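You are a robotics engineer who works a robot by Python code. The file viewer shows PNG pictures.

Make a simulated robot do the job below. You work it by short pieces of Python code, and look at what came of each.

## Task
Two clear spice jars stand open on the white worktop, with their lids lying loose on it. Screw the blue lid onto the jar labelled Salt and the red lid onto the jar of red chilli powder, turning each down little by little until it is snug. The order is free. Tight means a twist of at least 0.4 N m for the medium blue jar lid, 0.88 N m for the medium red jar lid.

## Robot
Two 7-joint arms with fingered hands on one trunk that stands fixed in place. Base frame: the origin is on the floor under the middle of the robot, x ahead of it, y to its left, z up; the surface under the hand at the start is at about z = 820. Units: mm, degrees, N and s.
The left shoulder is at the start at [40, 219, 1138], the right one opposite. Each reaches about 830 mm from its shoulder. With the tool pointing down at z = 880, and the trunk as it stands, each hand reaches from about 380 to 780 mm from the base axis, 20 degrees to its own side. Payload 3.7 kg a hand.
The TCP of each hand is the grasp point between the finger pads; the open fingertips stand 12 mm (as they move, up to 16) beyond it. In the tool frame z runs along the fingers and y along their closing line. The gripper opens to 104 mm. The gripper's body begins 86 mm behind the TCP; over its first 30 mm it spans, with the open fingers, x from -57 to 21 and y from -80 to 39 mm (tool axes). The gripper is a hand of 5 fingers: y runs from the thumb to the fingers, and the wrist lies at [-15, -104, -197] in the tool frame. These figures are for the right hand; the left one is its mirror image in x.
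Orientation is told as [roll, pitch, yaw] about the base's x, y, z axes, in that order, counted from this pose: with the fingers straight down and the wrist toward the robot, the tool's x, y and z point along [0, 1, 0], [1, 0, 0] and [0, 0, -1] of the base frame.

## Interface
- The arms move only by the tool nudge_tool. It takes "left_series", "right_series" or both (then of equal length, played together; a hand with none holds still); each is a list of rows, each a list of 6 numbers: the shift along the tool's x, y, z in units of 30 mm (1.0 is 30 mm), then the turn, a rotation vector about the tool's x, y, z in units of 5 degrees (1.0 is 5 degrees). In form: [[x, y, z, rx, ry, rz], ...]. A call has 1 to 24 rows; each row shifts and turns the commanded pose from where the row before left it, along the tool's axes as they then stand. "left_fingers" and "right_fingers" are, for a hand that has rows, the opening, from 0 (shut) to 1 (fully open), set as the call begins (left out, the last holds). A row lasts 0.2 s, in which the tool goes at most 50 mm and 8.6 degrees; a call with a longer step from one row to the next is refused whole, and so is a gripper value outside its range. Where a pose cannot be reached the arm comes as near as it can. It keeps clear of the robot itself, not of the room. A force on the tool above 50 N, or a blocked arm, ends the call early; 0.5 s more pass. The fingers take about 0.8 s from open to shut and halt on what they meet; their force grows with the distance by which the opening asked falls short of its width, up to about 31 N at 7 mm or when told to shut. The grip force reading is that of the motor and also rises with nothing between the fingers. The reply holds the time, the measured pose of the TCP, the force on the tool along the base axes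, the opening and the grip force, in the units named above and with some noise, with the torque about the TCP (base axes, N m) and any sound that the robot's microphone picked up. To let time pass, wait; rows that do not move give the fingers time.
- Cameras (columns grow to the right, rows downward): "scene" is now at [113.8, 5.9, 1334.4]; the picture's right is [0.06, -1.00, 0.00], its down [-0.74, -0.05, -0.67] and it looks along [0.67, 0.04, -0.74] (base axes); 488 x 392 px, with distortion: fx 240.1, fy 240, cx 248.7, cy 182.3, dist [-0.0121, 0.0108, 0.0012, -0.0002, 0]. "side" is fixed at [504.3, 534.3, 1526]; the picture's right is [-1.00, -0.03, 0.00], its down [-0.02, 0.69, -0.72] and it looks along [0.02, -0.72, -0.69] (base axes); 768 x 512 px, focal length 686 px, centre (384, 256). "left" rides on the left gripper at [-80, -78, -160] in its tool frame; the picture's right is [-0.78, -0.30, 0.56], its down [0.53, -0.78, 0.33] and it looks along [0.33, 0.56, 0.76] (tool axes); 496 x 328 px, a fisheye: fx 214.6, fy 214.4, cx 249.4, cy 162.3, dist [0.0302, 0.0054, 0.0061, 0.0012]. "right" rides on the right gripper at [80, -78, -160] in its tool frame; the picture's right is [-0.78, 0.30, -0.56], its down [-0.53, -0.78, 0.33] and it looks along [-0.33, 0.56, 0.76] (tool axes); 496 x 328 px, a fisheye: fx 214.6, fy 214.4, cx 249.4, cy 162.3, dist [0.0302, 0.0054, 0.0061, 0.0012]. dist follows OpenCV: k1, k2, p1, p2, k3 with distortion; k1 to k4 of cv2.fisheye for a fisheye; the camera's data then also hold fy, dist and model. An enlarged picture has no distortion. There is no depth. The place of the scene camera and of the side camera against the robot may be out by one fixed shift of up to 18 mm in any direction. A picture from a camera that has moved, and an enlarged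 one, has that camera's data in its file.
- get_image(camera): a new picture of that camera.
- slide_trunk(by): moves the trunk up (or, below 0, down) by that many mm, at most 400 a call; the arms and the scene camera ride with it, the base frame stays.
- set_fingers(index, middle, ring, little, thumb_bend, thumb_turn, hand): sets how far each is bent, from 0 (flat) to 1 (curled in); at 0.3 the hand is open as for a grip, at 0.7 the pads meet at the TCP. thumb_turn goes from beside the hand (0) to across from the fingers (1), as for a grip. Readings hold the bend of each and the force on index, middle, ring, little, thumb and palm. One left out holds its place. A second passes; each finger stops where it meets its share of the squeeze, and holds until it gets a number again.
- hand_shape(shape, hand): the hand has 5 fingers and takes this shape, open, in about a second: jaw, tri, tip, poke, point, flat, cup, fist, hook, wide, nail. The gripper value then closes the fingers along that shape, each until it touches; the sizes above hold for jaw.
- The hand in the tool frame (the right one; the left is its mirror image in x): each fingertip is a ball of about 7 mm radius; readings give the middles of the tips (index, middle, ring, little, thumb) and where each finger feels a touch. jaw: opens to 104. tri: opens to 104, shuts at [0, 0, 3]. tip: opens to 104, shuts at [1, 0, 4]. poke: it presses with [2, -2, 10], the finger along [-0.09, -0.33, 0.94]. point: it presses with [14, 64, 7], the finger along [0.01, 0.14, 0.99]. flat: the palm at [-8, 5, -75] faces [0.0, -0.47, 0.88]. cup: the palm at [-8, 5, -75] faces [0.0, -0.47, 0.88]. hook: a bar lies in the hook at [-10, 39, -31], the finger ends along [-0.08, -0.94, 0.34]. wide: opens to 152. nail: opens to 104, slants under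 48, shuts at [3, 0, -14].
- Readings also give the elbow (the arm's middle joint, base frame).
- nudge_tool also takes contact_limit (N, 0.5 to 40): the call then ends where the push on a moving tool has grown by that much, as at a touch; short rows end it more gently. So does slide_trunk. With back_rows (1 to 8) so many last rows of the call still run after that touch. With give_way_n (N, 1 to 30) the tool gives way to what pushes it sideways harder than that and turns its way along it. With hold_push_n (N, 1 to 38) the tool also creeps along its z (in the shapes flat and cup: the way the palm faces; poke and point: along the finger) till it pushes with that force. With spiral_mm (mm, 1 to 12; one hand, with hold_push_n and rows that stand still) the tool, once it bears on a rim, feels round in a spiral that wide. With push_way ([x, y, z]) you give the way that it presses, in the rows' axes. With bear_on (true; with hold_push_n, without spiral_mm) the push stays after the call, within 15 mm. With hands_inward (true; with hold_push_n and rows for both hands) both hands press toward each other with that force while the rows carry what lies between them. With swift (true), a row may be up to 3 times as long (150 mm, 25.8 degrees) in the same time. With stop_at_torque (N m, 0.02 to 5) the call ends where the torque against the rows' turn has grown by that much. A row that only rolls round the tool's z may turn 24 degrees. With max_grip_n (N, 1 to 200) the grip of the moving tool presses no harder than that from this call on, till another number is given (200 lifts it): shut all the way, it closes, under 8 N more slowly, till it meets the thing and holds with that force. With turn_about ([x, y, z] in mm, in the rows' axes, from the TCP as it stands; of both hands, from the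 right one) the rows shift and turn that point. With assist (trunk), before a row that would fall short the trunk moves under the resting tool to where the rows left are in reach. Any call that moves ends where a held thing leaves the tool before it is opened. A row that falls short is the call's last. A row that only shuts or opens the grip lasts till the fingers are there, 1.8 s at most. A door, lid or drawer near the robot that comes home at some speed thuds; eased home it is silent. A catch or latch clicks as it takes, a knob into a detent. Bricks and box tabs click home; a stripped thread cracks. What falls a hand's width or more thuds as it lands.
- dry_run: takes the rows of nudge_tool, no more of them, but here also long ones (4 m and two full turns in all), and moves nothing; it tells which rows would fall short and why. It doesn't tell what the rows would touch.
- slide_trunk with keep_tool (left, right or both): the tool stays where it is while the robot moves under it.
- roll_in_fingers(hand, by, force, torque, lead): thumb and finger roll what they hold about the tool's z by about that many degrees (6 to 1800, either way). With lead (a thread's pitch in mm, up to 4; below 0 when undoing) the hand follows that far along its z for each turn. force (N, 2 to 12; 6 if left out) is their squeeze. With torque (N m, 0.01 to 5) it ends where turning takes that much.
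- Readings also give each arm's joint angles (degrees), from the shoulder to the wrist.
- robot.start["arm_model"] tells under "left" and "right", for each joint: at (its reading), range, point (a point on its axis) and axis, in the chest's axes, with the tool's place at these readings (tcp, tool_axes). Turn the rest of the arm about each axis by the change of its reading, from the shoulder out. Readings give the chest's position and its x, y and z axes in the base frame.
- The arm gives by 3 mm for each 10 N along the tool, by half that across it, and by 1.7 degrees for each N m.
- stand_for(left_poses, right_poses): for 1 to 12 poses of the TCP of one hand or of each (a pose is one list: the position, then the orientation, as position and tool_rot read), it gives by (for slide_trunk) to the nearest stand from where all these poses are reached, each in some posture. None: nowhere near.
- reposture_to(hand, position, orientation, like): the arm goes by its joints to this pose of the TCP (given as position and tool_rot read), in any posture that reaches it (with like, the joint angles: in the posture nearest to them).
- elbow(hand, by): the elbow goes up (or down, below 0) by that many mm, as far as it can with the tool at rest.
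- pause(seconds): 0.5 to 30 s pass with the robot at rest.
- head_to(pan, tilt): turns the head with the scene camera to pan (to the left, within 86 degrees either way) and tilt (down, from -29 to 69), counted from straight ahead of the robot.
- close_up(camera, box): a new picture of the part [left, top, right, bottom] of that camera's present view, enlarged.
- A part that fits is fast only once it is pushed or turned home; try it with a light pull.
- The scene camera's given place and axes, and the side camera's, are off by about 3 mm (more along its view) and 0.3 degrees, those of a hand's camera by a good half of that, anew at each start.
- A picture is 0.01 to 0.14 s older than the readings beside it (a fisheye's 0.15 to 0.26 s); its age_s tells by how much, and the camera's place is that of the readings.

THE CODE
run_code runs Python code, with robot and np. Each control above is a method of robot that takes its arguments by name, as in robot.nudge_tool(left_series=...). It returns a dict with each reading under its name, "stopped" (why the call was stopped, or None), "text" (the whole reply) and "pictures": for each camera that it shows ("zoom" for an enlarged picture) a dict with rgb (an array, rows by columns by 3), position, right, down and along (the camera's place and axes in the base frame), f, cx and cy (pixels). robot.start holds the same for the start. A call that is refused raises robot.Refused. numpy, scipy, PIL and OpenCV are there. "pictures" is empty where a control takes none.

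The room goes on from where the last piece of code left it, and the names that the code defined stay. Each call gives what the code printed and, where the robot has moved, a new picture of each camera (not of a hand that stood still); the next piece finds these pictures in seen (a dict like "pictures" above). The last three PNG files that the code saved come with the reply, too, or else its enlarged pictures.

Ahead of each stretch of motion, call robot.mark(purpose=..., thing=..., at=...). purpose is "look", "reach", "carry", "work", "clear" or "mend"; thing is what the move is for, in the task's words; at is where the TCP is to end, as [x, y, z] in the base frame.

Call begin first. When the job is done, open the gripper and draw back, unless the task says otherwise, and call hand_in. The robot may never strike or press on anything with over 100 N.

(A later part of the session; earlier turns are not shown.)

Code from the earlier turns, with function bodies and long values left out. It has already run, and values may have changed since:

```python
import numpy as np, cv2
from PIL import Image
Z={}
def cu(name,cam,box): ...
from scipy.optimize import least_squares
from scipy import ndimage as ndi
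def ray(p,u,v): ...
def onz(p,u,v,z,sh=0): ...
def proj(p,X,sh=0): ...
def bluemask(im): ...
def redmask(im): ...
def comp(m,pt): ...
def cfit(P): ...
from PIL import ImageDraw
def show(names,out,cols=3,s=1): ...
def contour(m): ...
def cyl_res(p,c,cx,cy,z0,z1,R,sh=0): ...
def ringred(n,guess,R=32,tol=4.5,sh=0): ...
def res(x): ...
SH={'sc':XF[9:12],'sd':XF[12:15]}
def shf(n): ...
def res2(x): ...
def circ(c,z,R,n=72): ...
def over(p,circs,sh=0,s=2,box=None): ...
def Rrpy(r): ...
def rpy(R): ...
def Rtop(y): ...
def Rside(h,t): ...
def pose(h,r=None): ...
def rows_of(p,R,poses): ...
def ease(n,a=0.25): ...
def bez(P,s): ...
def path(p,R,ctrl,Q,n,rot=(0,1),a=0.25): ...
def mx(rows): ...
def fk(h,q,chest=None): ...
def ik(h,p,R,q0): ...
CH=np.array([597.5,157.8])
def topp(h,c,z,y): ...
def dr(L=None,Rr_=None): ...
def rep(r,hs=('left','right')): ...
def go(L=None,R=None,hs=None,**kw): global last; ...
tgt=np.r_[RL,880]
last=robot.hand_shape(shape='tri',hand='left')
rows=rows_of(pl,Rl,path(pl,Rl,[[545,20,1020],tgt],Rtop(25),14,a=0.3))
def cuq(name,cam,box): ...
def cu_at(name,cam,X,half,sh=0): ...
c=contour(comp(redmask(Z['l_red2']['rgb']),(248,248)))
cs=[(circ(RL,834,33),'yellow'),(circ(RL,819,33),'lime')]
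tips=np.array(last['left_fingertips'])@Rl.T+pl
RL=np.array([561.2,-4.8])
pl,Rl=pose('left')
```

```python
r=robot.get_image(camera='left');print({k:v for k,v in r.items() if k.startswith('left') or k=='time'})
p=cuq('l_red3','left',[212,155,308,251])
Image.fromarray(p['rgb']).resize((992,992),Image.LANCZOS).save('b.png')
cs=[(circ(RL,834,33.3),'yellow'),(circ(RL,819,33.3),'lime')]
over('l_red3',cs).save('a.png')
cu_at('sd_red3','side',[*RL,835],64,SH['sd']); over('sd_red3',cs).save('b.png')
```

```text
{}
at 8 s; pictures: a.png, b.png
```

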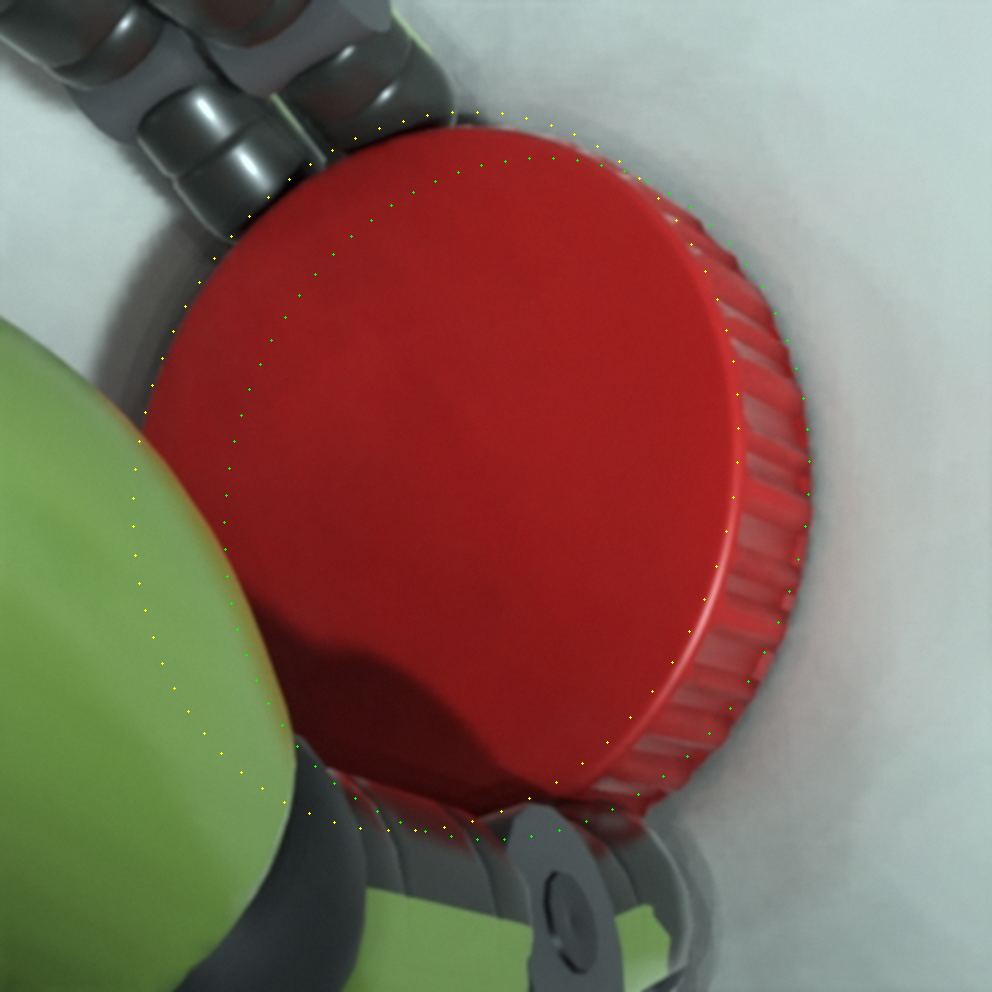

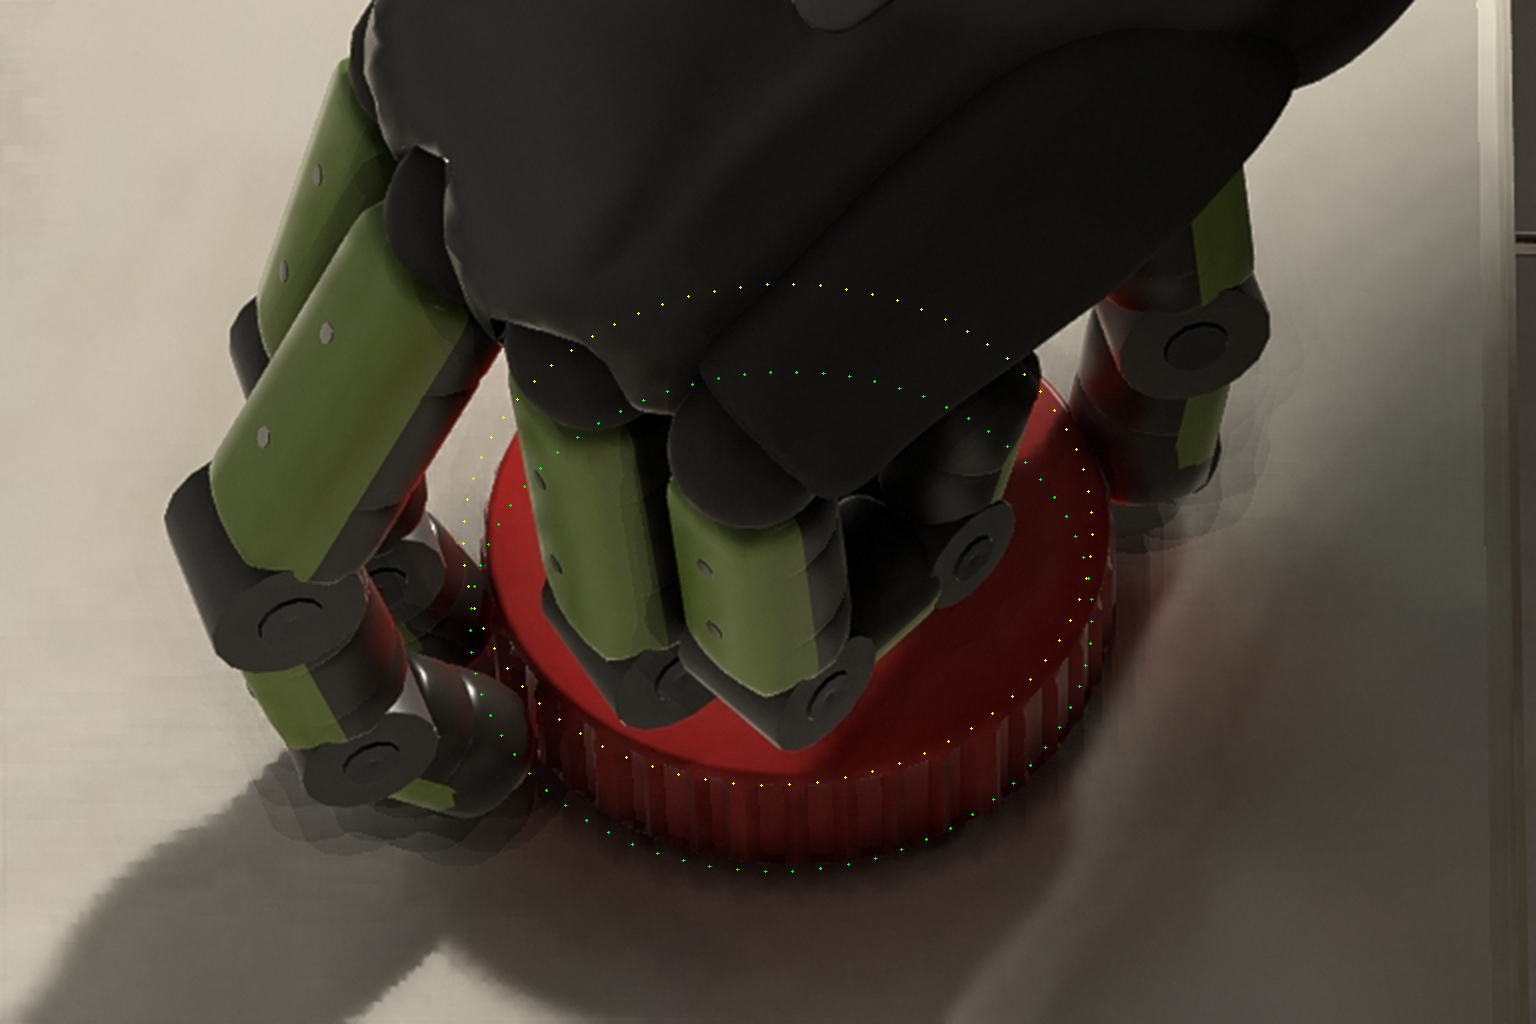

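```python
def RsideR(h,t): return Rside(h,t)@np.diag([-1,-1,1.])
def handpts(h,p,R):
    s=1 if h=='right' else -1
    T=np.array([[0,-55,0],[0,55,0],[-28,55,-5],[-43,50,-25],[-15,30,-75],[-35,20,-75],[0,-65,-60],[-15,-20,-110],[-15,-65,-150],[-15,-104,-197],[80,-78,-160],[50,-95,-185]],float);T[:,0]*=s
    rad=np.array([12,12,12,12,35,25,22,45,45,55,30,20]);return T@R.T+p,rad
def clear(PL,PR):
    ql=np.array(last['left_joint angles']);qr=np.array(last['right_joint angles'])
    for i,((a,A),(b,B)) in enumerate(zip(PL,PR)):
        ql,_=ik('left',a,A,ql);qr,_=ik('right',b,B,qr);o=[]
        for h,p,R,q in (('left',a,A,ql),('right',b,B,qr)):
            P,r=handpts(h,p,R);J=fk(h,q)[2];F=np.array([J[3]+(J[5]-J[3])*t for t in (0,.25,.5,.75)]);o.append((np.r_[P,F],np.r_[r,[55]*4]))
        D=np.linalg.norm(o[0][0][:,None]-o[1][0][None],axis=2)-o[0][1][:,None]-o[1][1][None]
        k=np.unravel_index(D.argmin(),D.shape);print(i,a.round(),b.round(),round(D.min()),tuple(map(int,k)),end=' | ')
        if i%2: print()
lidL=np.array([0,-2.,0])
pl,Rl=pose('left');pr,Rr=pose('right')
Y0=80;Q=Rtop(Y0);hov=np.r_[CH,958]-Q@lidL
PL=path(pl,Rl,[pl+[0,0,150],[hov[0]-10,hov[1]-110,975],hov],Q,13,rot=(0.08,1),a=0.3);PL+= [PL[-1]]*5
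QH=RsideR(82,13);GH=np.r_[CH,870]-QH@np.array([0,-2,-5.]);preH=GH-QH[:,2]*62;preH[2]=878
PR=path(pr,Rr,[[530,-230,960],preH-np.array([0.14,0.99,-0.1])*130,preH],QH,18,rot=(0,0.8),a=0.3)
rl,rr=rows_of(pl,Rl,PL),rows_of(pr,Rr,PR);print(mx(rl),mx(rr),GH,preH)
clear(PL,PR)
print(robot.dry_run(left_series=rl,right_series=rr)['text'])
print('strokes');clear([(np.r_[CH,922],Rtop(y)) for y in (80,60,40,20,0,-20,-35)],[(GH,QH)]*7)
```

```text
(np.float64(29.237831764185227), np.float64(6.567676879746296)) (np.float64(36.52858056170574), np.float64(7.635785154788465)) [600.15856665 162.34609161 868.87524473] [591.75098824 102.52306275 878.        ]
0 [561.  -5. 838.] [ 495. -240. 1113.] 132 (10, 1) | 1 [561.  -5. 850.] [ 497. -239. 1103.] 119 (10, 1) | 
2 [562.  -4. 868.] [ 501. -236. 1087.] 99 (10, 1) | 3 [563.  -1. 894.] [ 507. -229. 1065.] 79 (10, 1) | 
4 [566.   6. 922.] [ 515. -216. 1038.] 79 (10, 1) | 5 [571.  21. 947.] [ 524. -196. 1009.] 72 (9, 10) | 
6 [578.  44. 962.] [ 533. -171.  984.] 80 (9, 10) | 7 [585.  72. 967.] [ 541. -143.  962.] 99 (9, 10) | 
8 [590. 101. 966.] [ 550. -113.  943.] 119 (9, 10) | 9 [594. 127. 963.] [557. -81. 927.] 137 (9, 10) | 
10 [596. 145. 960.] [565. -48. 913.] 133 (0, 1) | 11 [598. 156. 959.] [572. -14. 902.] 117 (0, 1) | 
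12 [598. 160. 958.] [578.  20. 892.] 96 (0, 0) | 13 [598. 160. 958.] [584.  50. 886.] 81 (0, 0) | 
14 [598. 160. 958.] [587.  73. 882.] 74 (0, 0) | 15 [598. 160. 958.] [590.  89. 880.] 71 (0, 0) | 
16 [598. 160. 958.] [591.  99. 878.] 71 (0, 0) | 17 [598. 160. 958.] [592. 103. 878.] 69 (0, 4) | 
every row is in reach
left fingertips at the last pose, as now bent (base frame): [[613.0, 193.0, 952.0], [595.0, 197.0, 952.0], [572.0, 158.0, 1012.0], [560.0, 159.0, 1018.0], [591.0, 119.0, 953.0]]
right fingertips at the last pose, as now bent (base frame): [[648.0, 99.0, 883.0], [649.0, 96.0, 866.0], [648.0, 88.0, 851.0], [643.0, 67.0, 840.0], [532.0, 112.0, 877.0]]
strokes
0 [598. 158. 922.] [600. 162. 869.] 11 (0, 7) | 1 [598. 158. 922.] [600. 162. 869.] 13 (0, 7) | 
2 [598. 158. 922.] [600. 162. 869.] 15 (0, 6) | 3 [598. 158. 922.] [600. 162. 869.] 16 (0, 6) | 
4 [598. 158. 922.] [600. 162. 869.] 27 (0, 6) | 5 [598. 158. 922.] [600. 162. 869.] 30 (0, 0) | 
6 [598. 158. 922.] [600. 162. 869.] 24 (1, 4) |
at 8 s; pictures: scene, side
```

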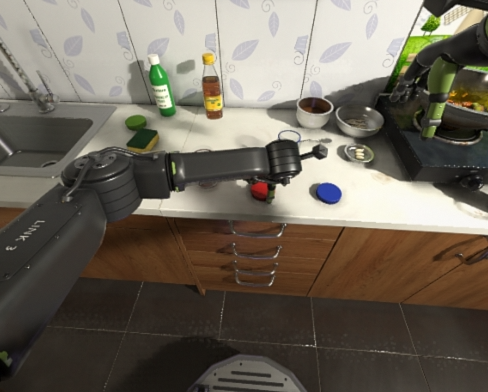

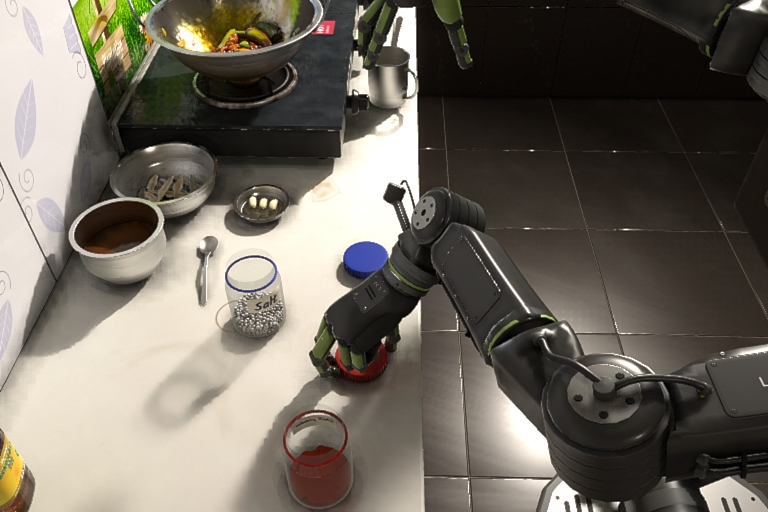

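```python
robot.mark(purpose='carry',thing='red lid',at=[float(a) for a in hov])
go(L=rl,R=rr)
print(last['left_fingertips'],last.get('left_touch'),last['right_elbow'],last['right_joint angles'],last['left_joint angles'])
```

```text
t 12.9 stopped: None
left [597.6, 159.9, 956.2] [0.3, 0.1, 80.1] F [0.3, -0.3, 0.7] T [0.0, 0.0, 0.02] open 58.9 grip 13.9 [6.1, 6.7, 0.1, 0.0, 13.0, 0.0]
right [589.8, 101.4, 877.4] [77.0, 0.1, -7.6] F [0.2, -0.6, -0.4] T [0.0, 0.03, -0.01] open 103.7 grip 0.0 [0.0, 0.0, 0.1, 0.1, 0.0, 0.0]
  >> left joints allow a turn about the tool's z of: [110.0, -30.0] | right joints allow a turn about the tool's z of: [130.0, -70.0]
[[-8.9, 36.0, 4.4], [9.2, 35.2, 4.5], [25.3, -5.3, -64.8], [36.8, -5.6, -71.3], [-0.4, -39.1, 2.8]] [[-6.5, 30.9, 3.9], [7.4, 29.2, 3.9], None, None, [-0.4, -34.4, 3.4]] [235.0, -271.5, 892.4] [36.7, 12.1, -49.1, 78.9, -142.2, 16.6, -101.4] [97.5, 11.7, -100.9, 60.9, -108.6, 107.9, -55.5]
at 13 s; pictures: scene, right, left, side
```

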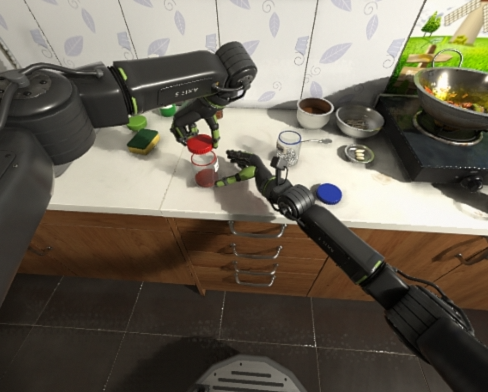

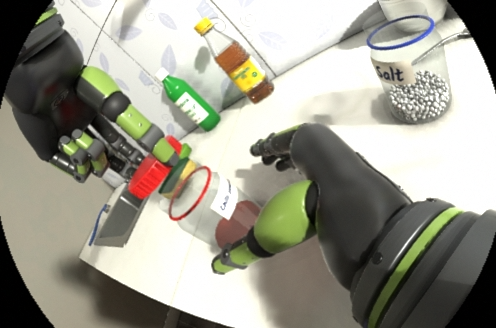

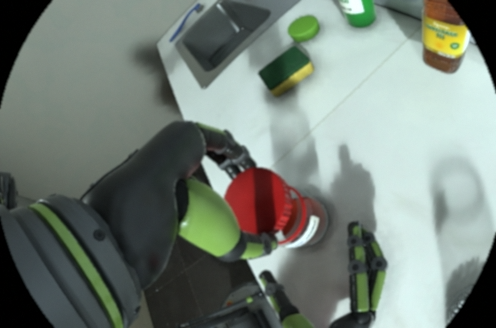

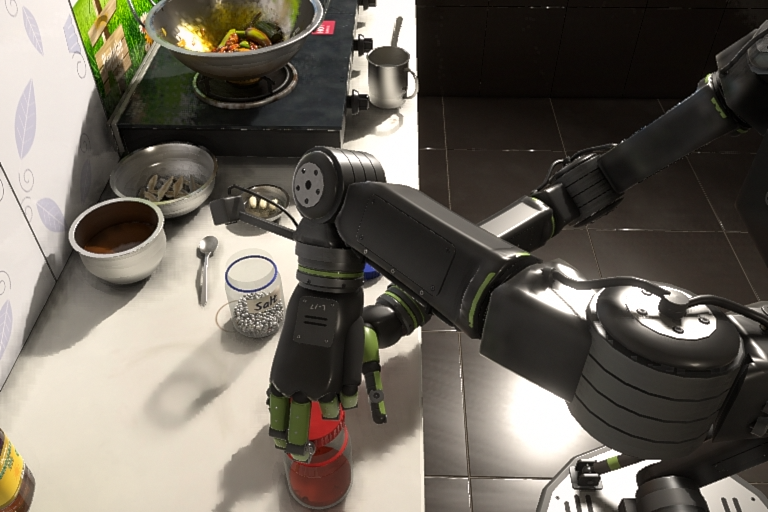

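```python
def lidmodel(h,off,zt=0.5,H=15,R=33.2):
    p,Q=pose(h); a=np.linspace(0,2*np.pi,72,endpoint=False)
    f=lambda z:(np.c_[off[0]+R*np.cos(a),off[1]+R*np.sin(a),np.full(72,z)])@Q.T+p
    return [(f(zt),'cyan'),(f(zt+H),'blue')]
def jarmodel(c): return [(circ(c,906.2,31.6),'yellow'),(circ(c,920.5,30.4),'white'),(circ(c,822,35),'lime')]
cs=jarmodel(CH)+lidmodel('left',lidL)
cu_at('r1','right',[*CH,905],68);over('r1',cs).save('a.png')
cu_at('l1','left',[*CH,920],55);over('l1',cs).save('b.png')
cu_at('sc2','scene',[*CH,905],41,SH['sc']);over('sc2',cs,s=3).save('c.png')
```

```text
at 13 s; pictures: a.png, b.png, c.png
```

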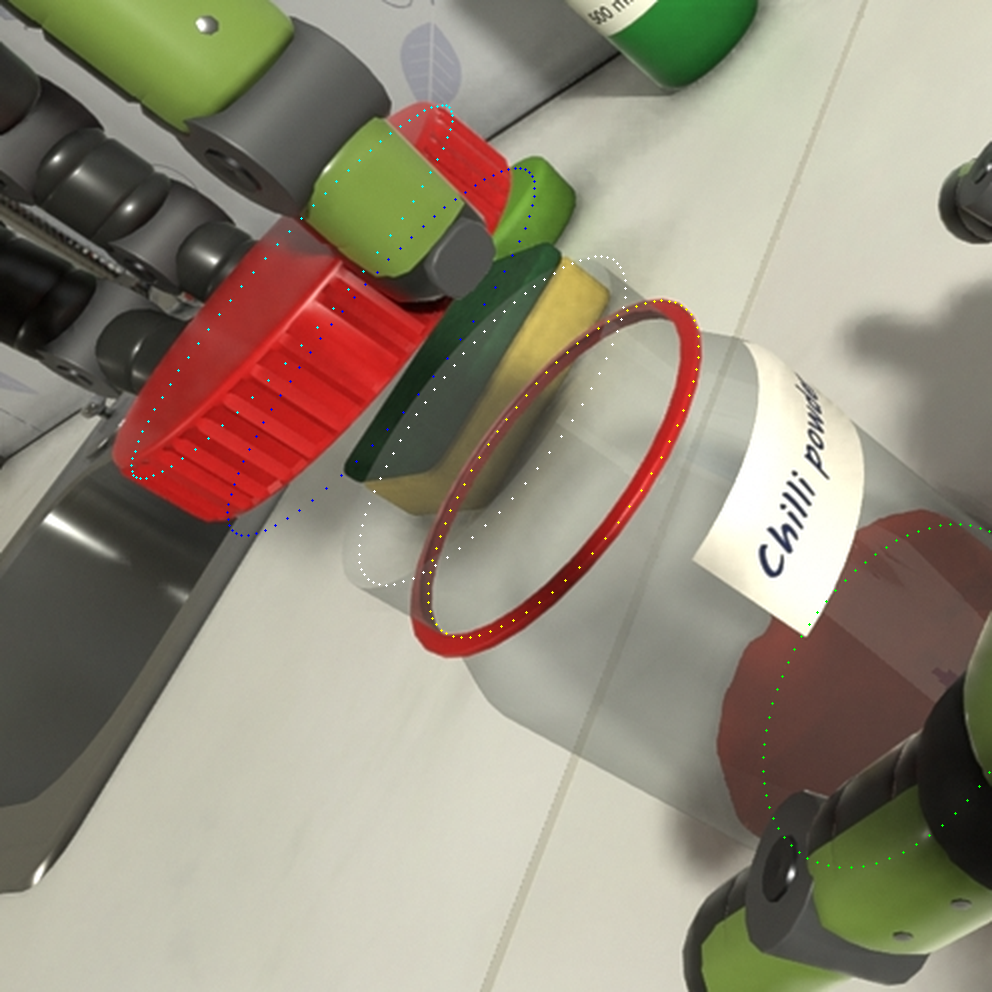

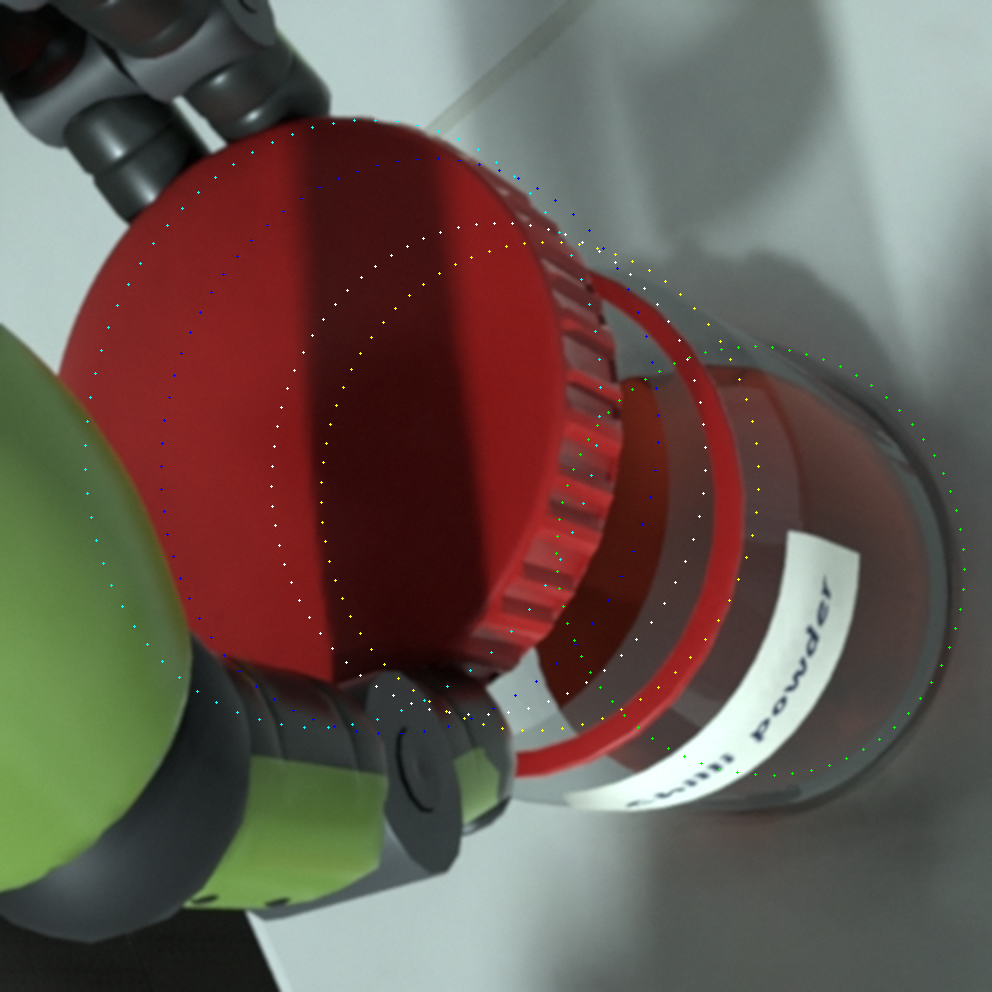

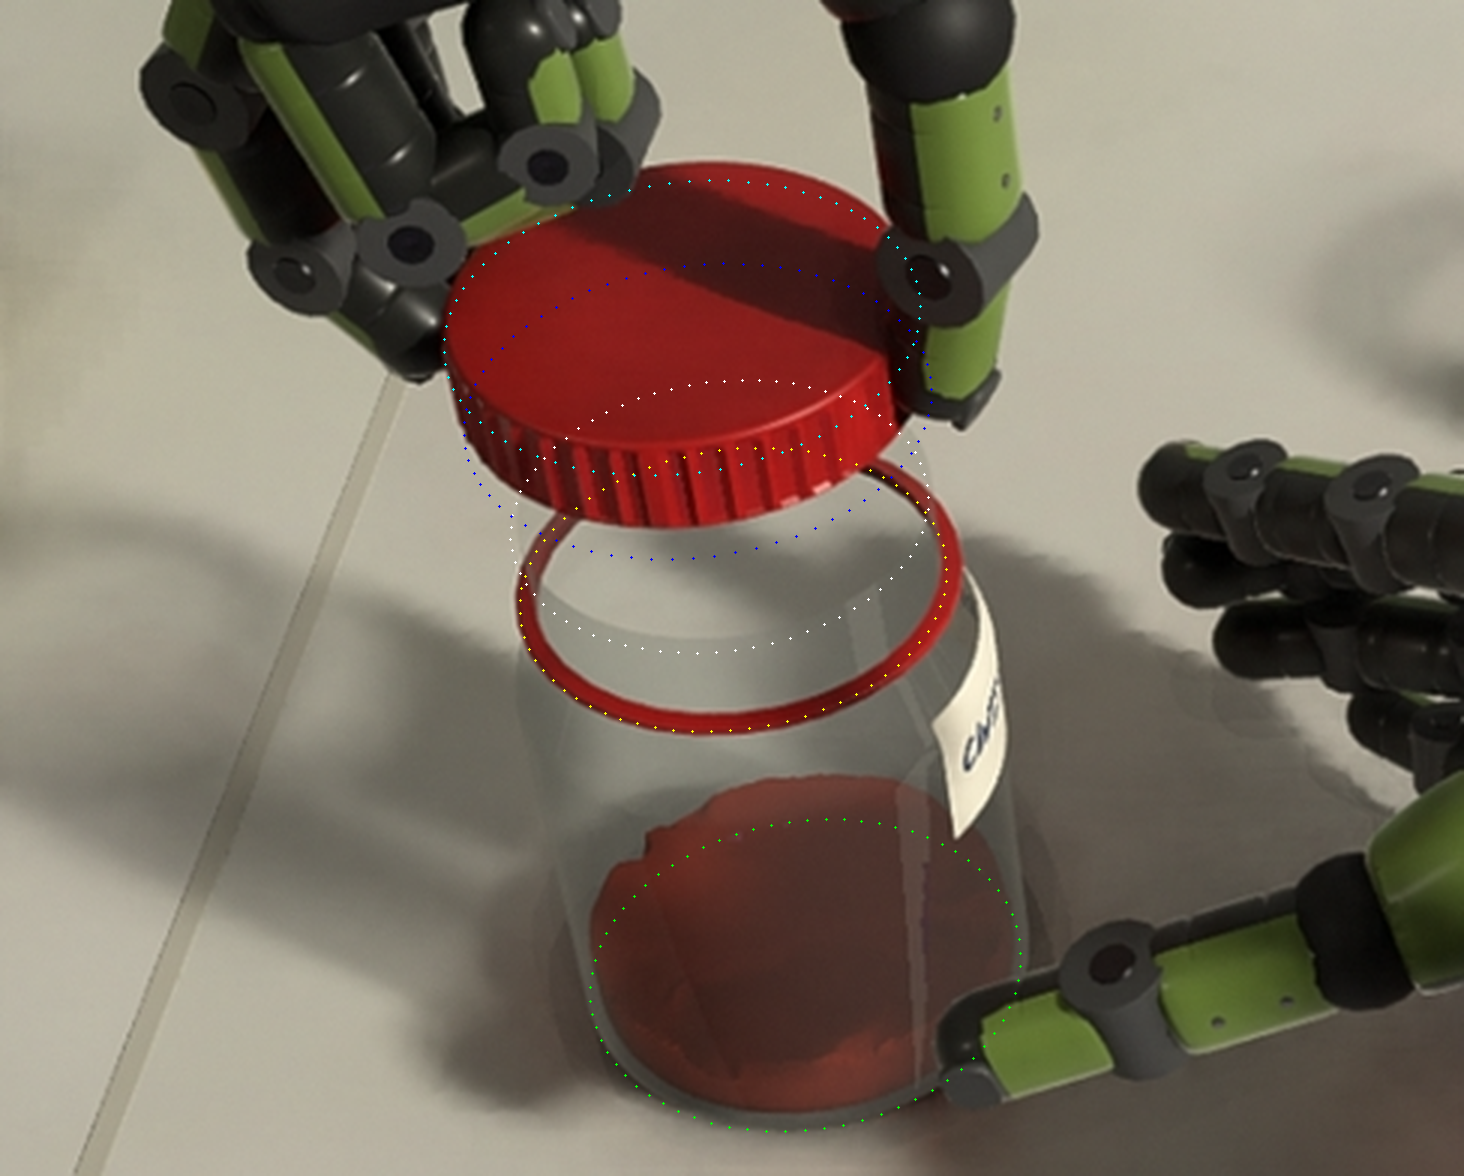

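```python
CH=np.array([596.3,156.5])
GH=np.r_[CH,870]-QH@np.array([0,-2,-5.])
robot.mark(purpose='reach',thing='jar of red chilli powder',at=[float(a) for a in GH])
pr,Rr=pose('right')
go(R=rows_of(pr,Rr,path(pr,Rr,[GH],QH,6,a=0.45)))
if not last['stopped'] and np.linalg.norm(last['right_force'])<3:
    go(R=[[0]*6]*3,right_fingers=0.0,max_grip_n=200)
    print(last['right_fingertips'],last.get('right_touch'),last.get('right_mean force'))
```

```text
t 14.6 stopped: None
right [599.4, 162.9, 869.9] [77.0, -0.2, -8.1] F [0.6, 0.5, -0.6] T [0.05, 0.0, 0.0] open 103.7 grip 0.1 [0.0, 0.1, 0.0, 0.0, 0.0, 0.0]
  >> right joints allow a turn about the tool's z of: [110.0, -60.0]
t 16.9 stopped: None
right [599.5, 162.4, 870.0] [77.0, -0.5, -8.1] F [1.1, 0.0, 0.3] T [-0.03, 0.0, -0.02] open 56.4 grip 30.9 [16.7, 9.2, 4.0, 2.5, 31.2, 0.0]
  >> right joints allow a turn about the tool's z of: [110.0, -60.0]
[[6.2, 38.6, 4.1], [-11.4, 38.7, 3.2], [-26.7, 38.8, 0.2], [-43.2, 35.8, -12.3], [2.4, -37.4, 2.8]] [[5.8, 35.0, 2.5], [-11.4, 34.9, 3.2], [-27.3, 35.5, -0.2], [-41.9, 31.8, -10.5], [2.4, -34.5, -0.9]] [-0.09, -0.06, -0.02]
at 17 s; pictures: scene, right, side
```

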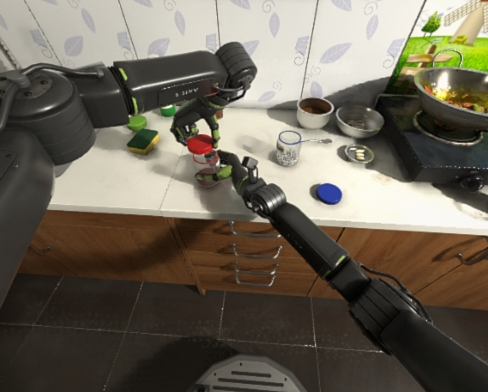

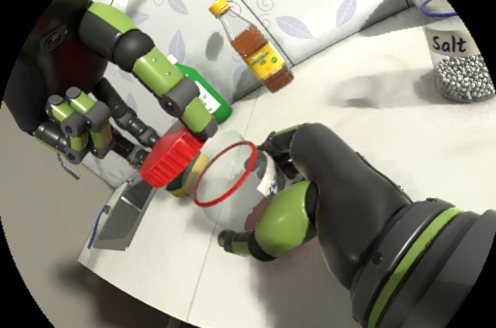

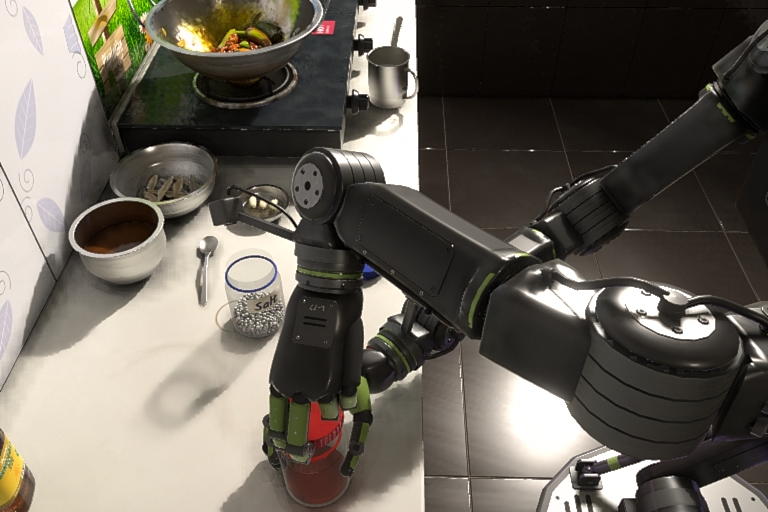

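```python
cs=jarmodel(CH)+lidmodel('left',lidL)
cu_at('r2','right',[*CH,925],72);cu_at('l2','left',[*CH,925],55);cu_at('sc3','scene',[*CH,905],41,SH['sc']);cu_at('sd3','side',[*CH,900],75,SH['sd'])
show([over('r2',cs),over('l2',cs)],'a.png',cols=2)
over('sc3',cs,s=3).save('b.png');over('sd3',cs).save('c.png')
```

```text
at 17 s; pictures: a.png, b.png, c.png
```

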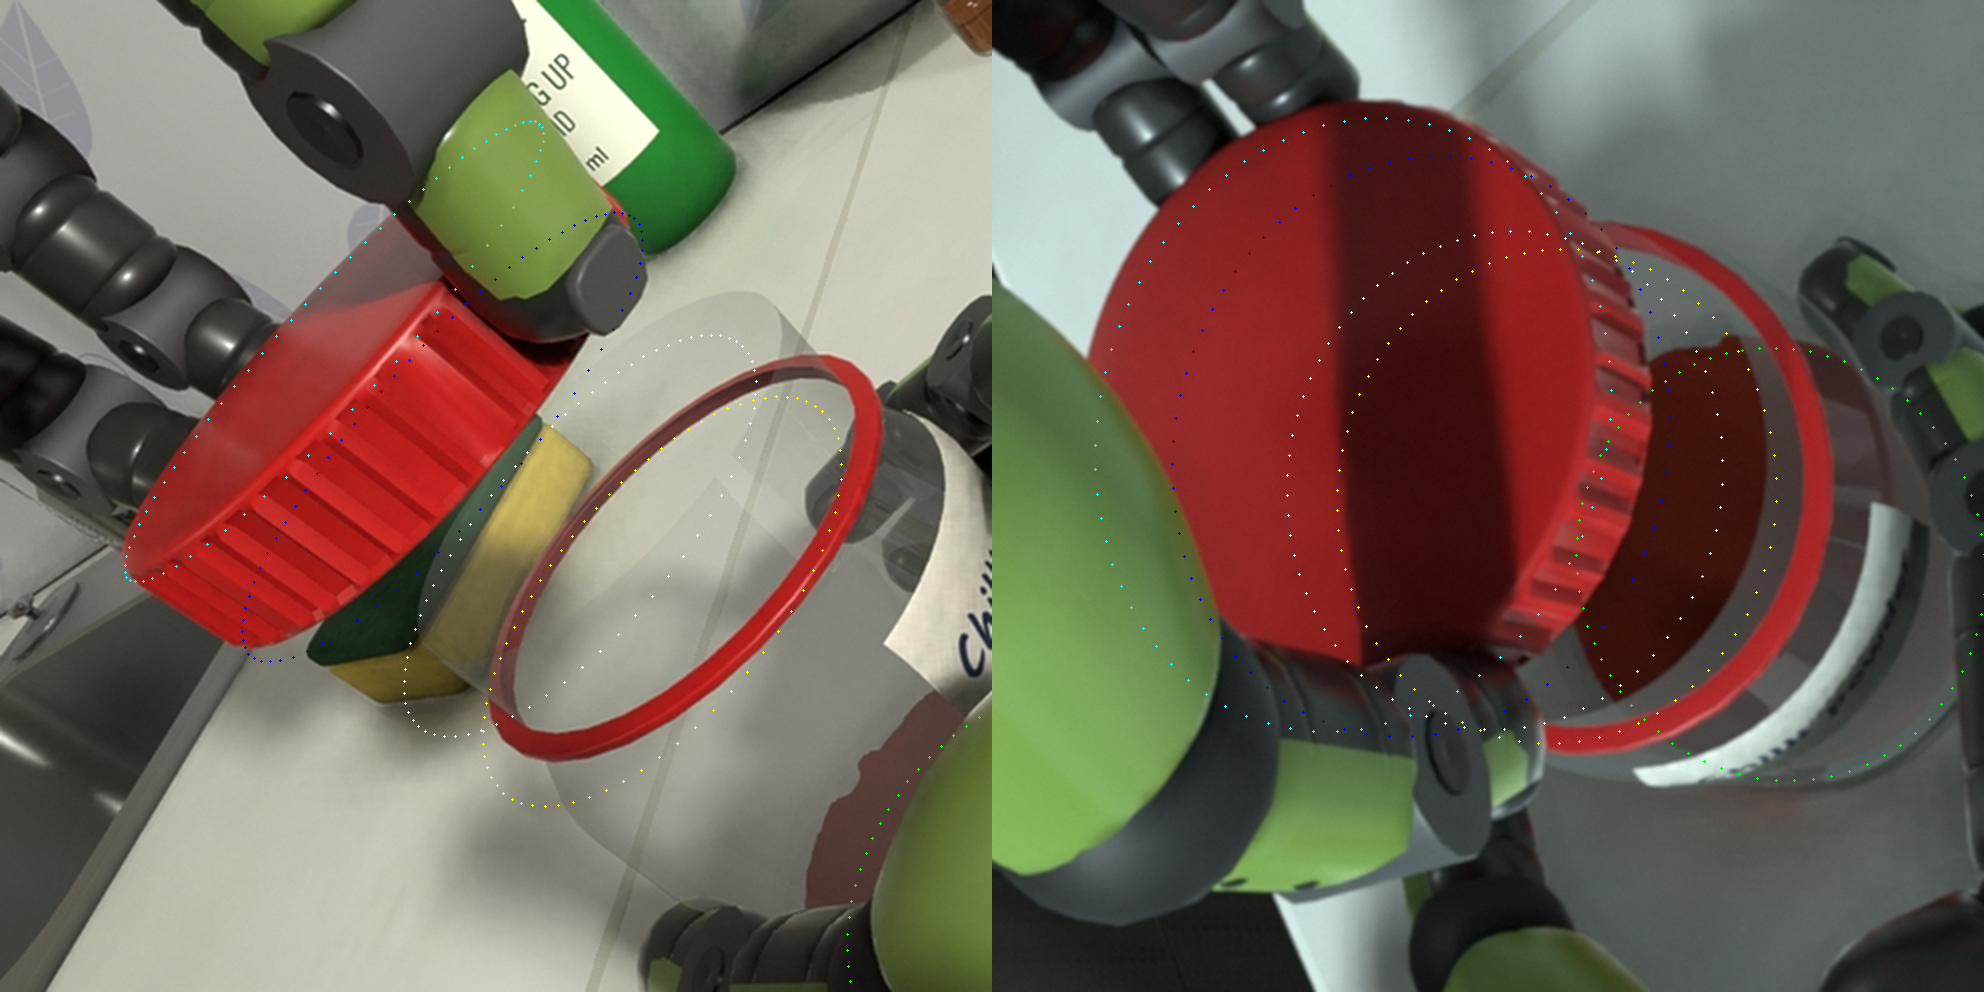

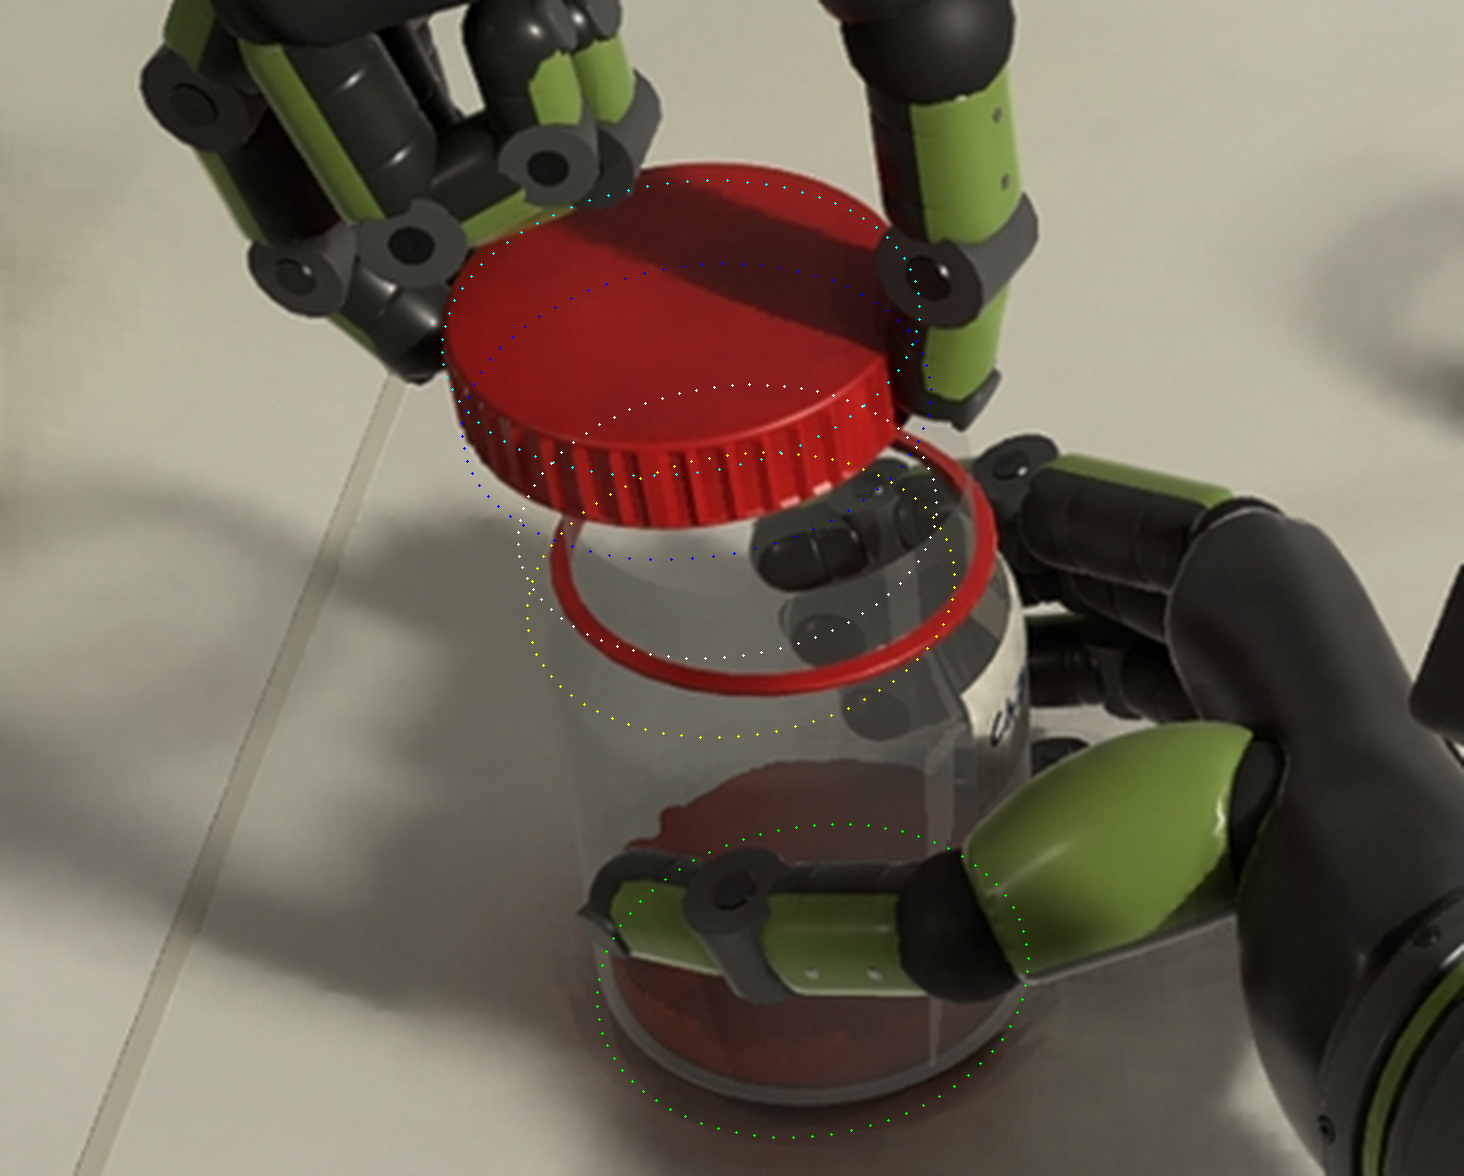

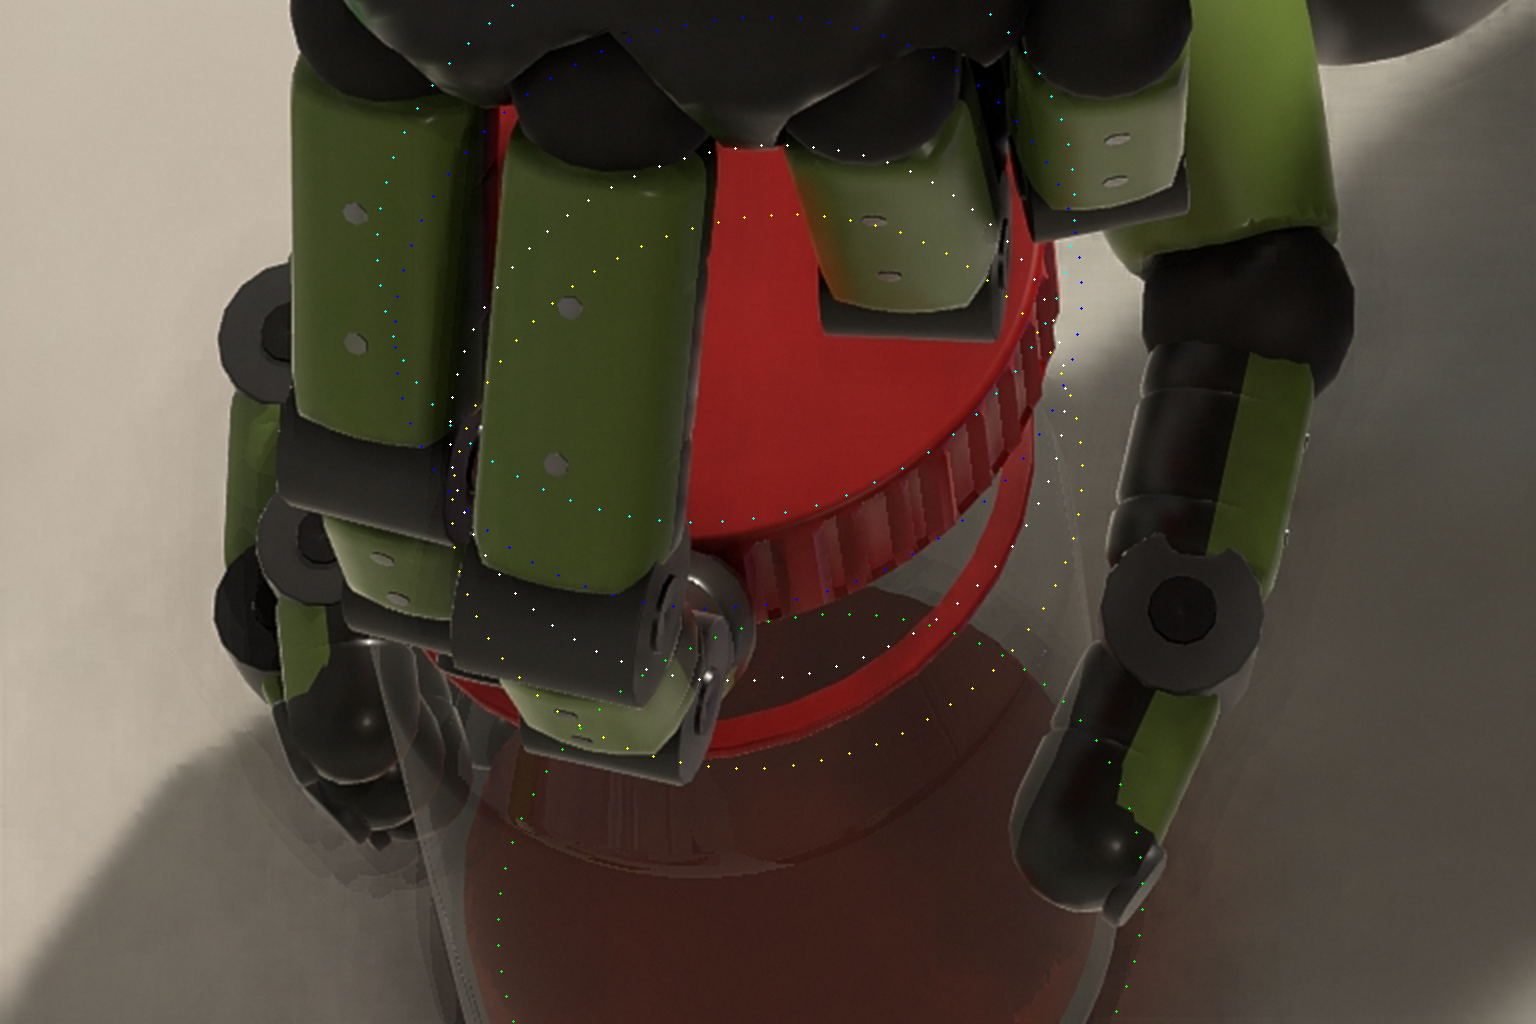

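```python
def axis_of(a,b):
    n=np.array([np.tan(np.radians(a)),np.tan(np.radians(b)),1.]);return n/np.linalg.norm(n)
def circ3(c,n,R,h=0,N=120):
    e1=np.cross([0,1,0],n);e1/=np.linalg.norm(e1);e2=np.cross(n,e1);a=np.linspace(0,2*np.pi,N,endpoint=False)
    return c+h*n+R*(np.cos(a)[:,None]*e1+np.sin(a)[:,None]*e2)
def polydist(P,pts):
    A=P;B=np.roll(P,-1,0);d=B-A;w=pts[:,None]-A[None];t=np.clip((w*d).sum(2)/((d*d).sum(1)+1e-9),0,1)
    e=w-t[...,None]*d;D=np.linalg.norm(e,axis=2);i=D.argmin(1);k=np.arange(len(pts))
    cr=d[i,0]*w[k,i,1]-d[i,1]*w[k,i,0];ar=(A[:,0]*B[:,1]-A[:,1]*B[:,0]).sum()
    return -D[k,i]*np.sign(cr)*np.sign(ar)
from scipy.spatial import ConvexHull
def scale(p,X,sh=0):
    X=np.asarray(X,float);d=X-p['position'];e=np.cross(d,[0.3,0.2,1]);e/=np.linalg.norm(e);g=np.cross(d,e);g/=np.linalg.norm(g)
    return (np.linalg.norm(proj(p,X+e,sh)-proj(p,X,sh))+np.linalg.norm(proj(p,X+g,sh)-proj(p,X,sh)))/2
def polymask(shape,poly,s):
    m=np.zeros(shape[:2],np.uint8);cv2.fillPoly(m,[(np.array(poly)/s).astype(np.int32)],1);return m>0
def rmask(im,k=1.9):
    a=im.astype(int);return (a[...,0]>k*a[...,1])&(a[...,0]>k*a[...,2])&(a[...,0]>70)
def edge(m):
    m=ndi.binary_opening(m);e=m&~ndi.binary_erosion(m);return e
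# ring pixels / lid outline pixels inside hand-drawn regions (coordinates as in the shown overlays)
RP={};LP={}
def pick(n,m,polys,s,N=150):
    k=np.zeros(m.shape,bool)
    for poly in polys:k|=polymask(m.shape,poly,s)
    yy,xx=np.nonzero(m&k);i=np.linspace(0,len(xx)-1,min(N,len(xx))).astype(int);return np.c_[xx[i],yy[i]].astype(float)
def rmask2(im):
    a=im.astype(int);return (a[...,0]-a[...,1]>22)&(a[...,0]-a[...,2]>22)&(a[...,0]>1.25*a[...,1])
RP['r2']=pick('r2',rmask2(Z['r2']['rgb']),[[(470,780),(490,620),(600,470),(720,350),(900,330),(900,520),(700,740),(560,790)]],2,300)
RP['l2']=pick('l2',rmask(Z['l2']['rgb'],2.3),[[(670,225),(780,290),(850,420),(850,560),(780,690),(680,755),(565,760),(565,720),(680,690),(760,600),(795,480),(760,350),(670,275)]],2)
RP['sc3']=pick('sc3',rmask(Z['sc3']['rgb'],1.8),[[(540,540),(600,540),(930,540),(930,450),(1010,470),(1010,620),(850,715),(650,715),(540,620)]],3)
RP['sd3']=pick('sd3',rmask(Z['sd3']['rgb'],2.6),[[(720,710),(850,660),(950,570),(1000,480),(1040,480),(1020,570),(930,680),(820,745),(720,765)]],2,80)
LP['r2']=pick('r2',edge(ndi.binary_fill_holes(rmask2(Z['r2']['rgb']))),[[(110,520),(150,530),(150,580),(250,625),(330,590),(330,620),(290,660),(220,660),(110,590)],[(340,590),(560,360),(580,380),(450,540),(350,620)],[(280,320),(370,220),(385,240),(300,340)]],2)
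LP['l2']=pick('l2',edge(rmask(Z['l2']['rgb'])),[[(85,340),(130,220),(170,200),(180,230),(120,350)],[(370,85),(500,110),(590,200),(570,215),(480,140),(370,115)],[(610,250),(640,250),(665,330),(630,330)]],2,120)
LP['sc3']=pick('sc3',edge(ndi.binary_fill_holes(rmask(Z['sc3']['rgb'],1.7))),[[(650,150),(800,150),(880,205),(870,225),(780,190),(650,185)],[(435,390),(470,390),(500,470),(550,500),(540,520),(470,490)],[(595,505),(750,505),(870,440),(885,460),(780,530),(595,540)]],3)
LP['sd3']=pick('sd3',edge(ndi.binary_fill_holes(rmask(Z['sd3']['rgb'],1.6))),[[(1030,250),(1070,250),(1070,380),(1025,400)],[(890,570),(970,490),(985,510),(905,590)]],2,60)
def fitpair(RP,LP,ring0,lid0,fixtilt=False,verbose=True):
    cams=sorted(set(RP)|set(LP))
    def unpack(x): return x[:3],axis_of(*x[3:5]),x[5],x[6:9],axis_of(*x[9:11]),x[11],x[12],x[13:].reshape(-1,3)
    def f(x):
        c,n,Rr_,cl,nl,Rl_,H,sh=unpack(x);o=[]
        for i,k in enumerate(cams):
            s_=shf(k)+sh[i];sc=scale(Z[k],ring0)
            if k in RP:o.append(polydist(proj(Z[k],circ3(c,n,Rr_),s_),RP[k])/sc/0.9*np.sqrt(25/len(RP[k])))
            if k in LP:
                P=proj(Z[k],np.r_[circ3(cl,nl,Rl_),circ3(cl,nl,Rl_,-H)],s_);P=P[ConvexHull(P).vertices]
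                o.append((polydist(P,LP[k])+0.5)/sc/0.3*np.sqrt(15/len(LP[k])))
        o.append(sh.ravel()/1.5);o.append([(Rr_-31.7)/0.2,(Rl_-33.2)/0.3,(H-14.5)/0.7]);return np.concatenate(o)
    s=least_squares(f,np.r_[ring0,0,0,31.7,lid0,0,0,33.2,14.5,np.zeros(3*len(cams))],loss='soft_l1',f_scale=0.5)
    x=s.x;sd=np.sqrt(np.diag(np.linalg.pinv(s.jac.T@s.jac)))
    if verbose:print('ring',x[:6].round(2),sd[:5].round(1),'\nlid top',x[6:13].round(2),sd[6:11].round(1),'\n',dict(zip(cams,x[13:].reshape(-1,3).round(1).tolist())))
    c,n,Rr_,cl,nl,Rl_,H,sh=unpack(x);ims=[]
    for i,k in enumerate(cams):
        im=over(Z[k],[(circ3(c,n,Rr_),'yellow'),(circ3(c,n,30.4,15),'white'),(circ3(c,n,35,-84),'lime'),(circ3(cl,nl,Rl_),'cyan'),(circ3(cl,nl,Rl_,-H),'blue')],shf(k)+sh[i]);d=ImageDraw.Draw(im)
        for D,col in((RP,'black'),(LP,'white')):
            for u,v in D.get(k,[]):d.point([2*u+1,2*v+1],fill=col)
        ims.append(im.crop((im.width//2-496,0,im.width//2+496,992)))
    show(ims,'fit.png',cols=2);return x
X1=fitpair(RP,LP,np.r_[602,152,906.],np.r_[599,158,957.])
print(pose('left')[0],pose('right')[0])
```

```text
ring [602.48 153.92 907.47   2.61  -1.02  31.7 ] [1.7 1.2 1.8 0.7 0.6] 
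lid top [597.99 159.54 956.2    0.75  -0.75  32.96  13.33] [1.7 1.3 1.6 0.4 0.4] 
 {'l2': [1.2, -0.2, -1.7], 'r2': [1.0, 0.2, 0.4], 'sc3': [-2.8, 1.2, 0.0], 'sd3': [-0.7, -1.3, 0.4]}
[597.  160.  956.5] [599.5 162.4 870. ]
at 17 s; pictures: fit.png
```

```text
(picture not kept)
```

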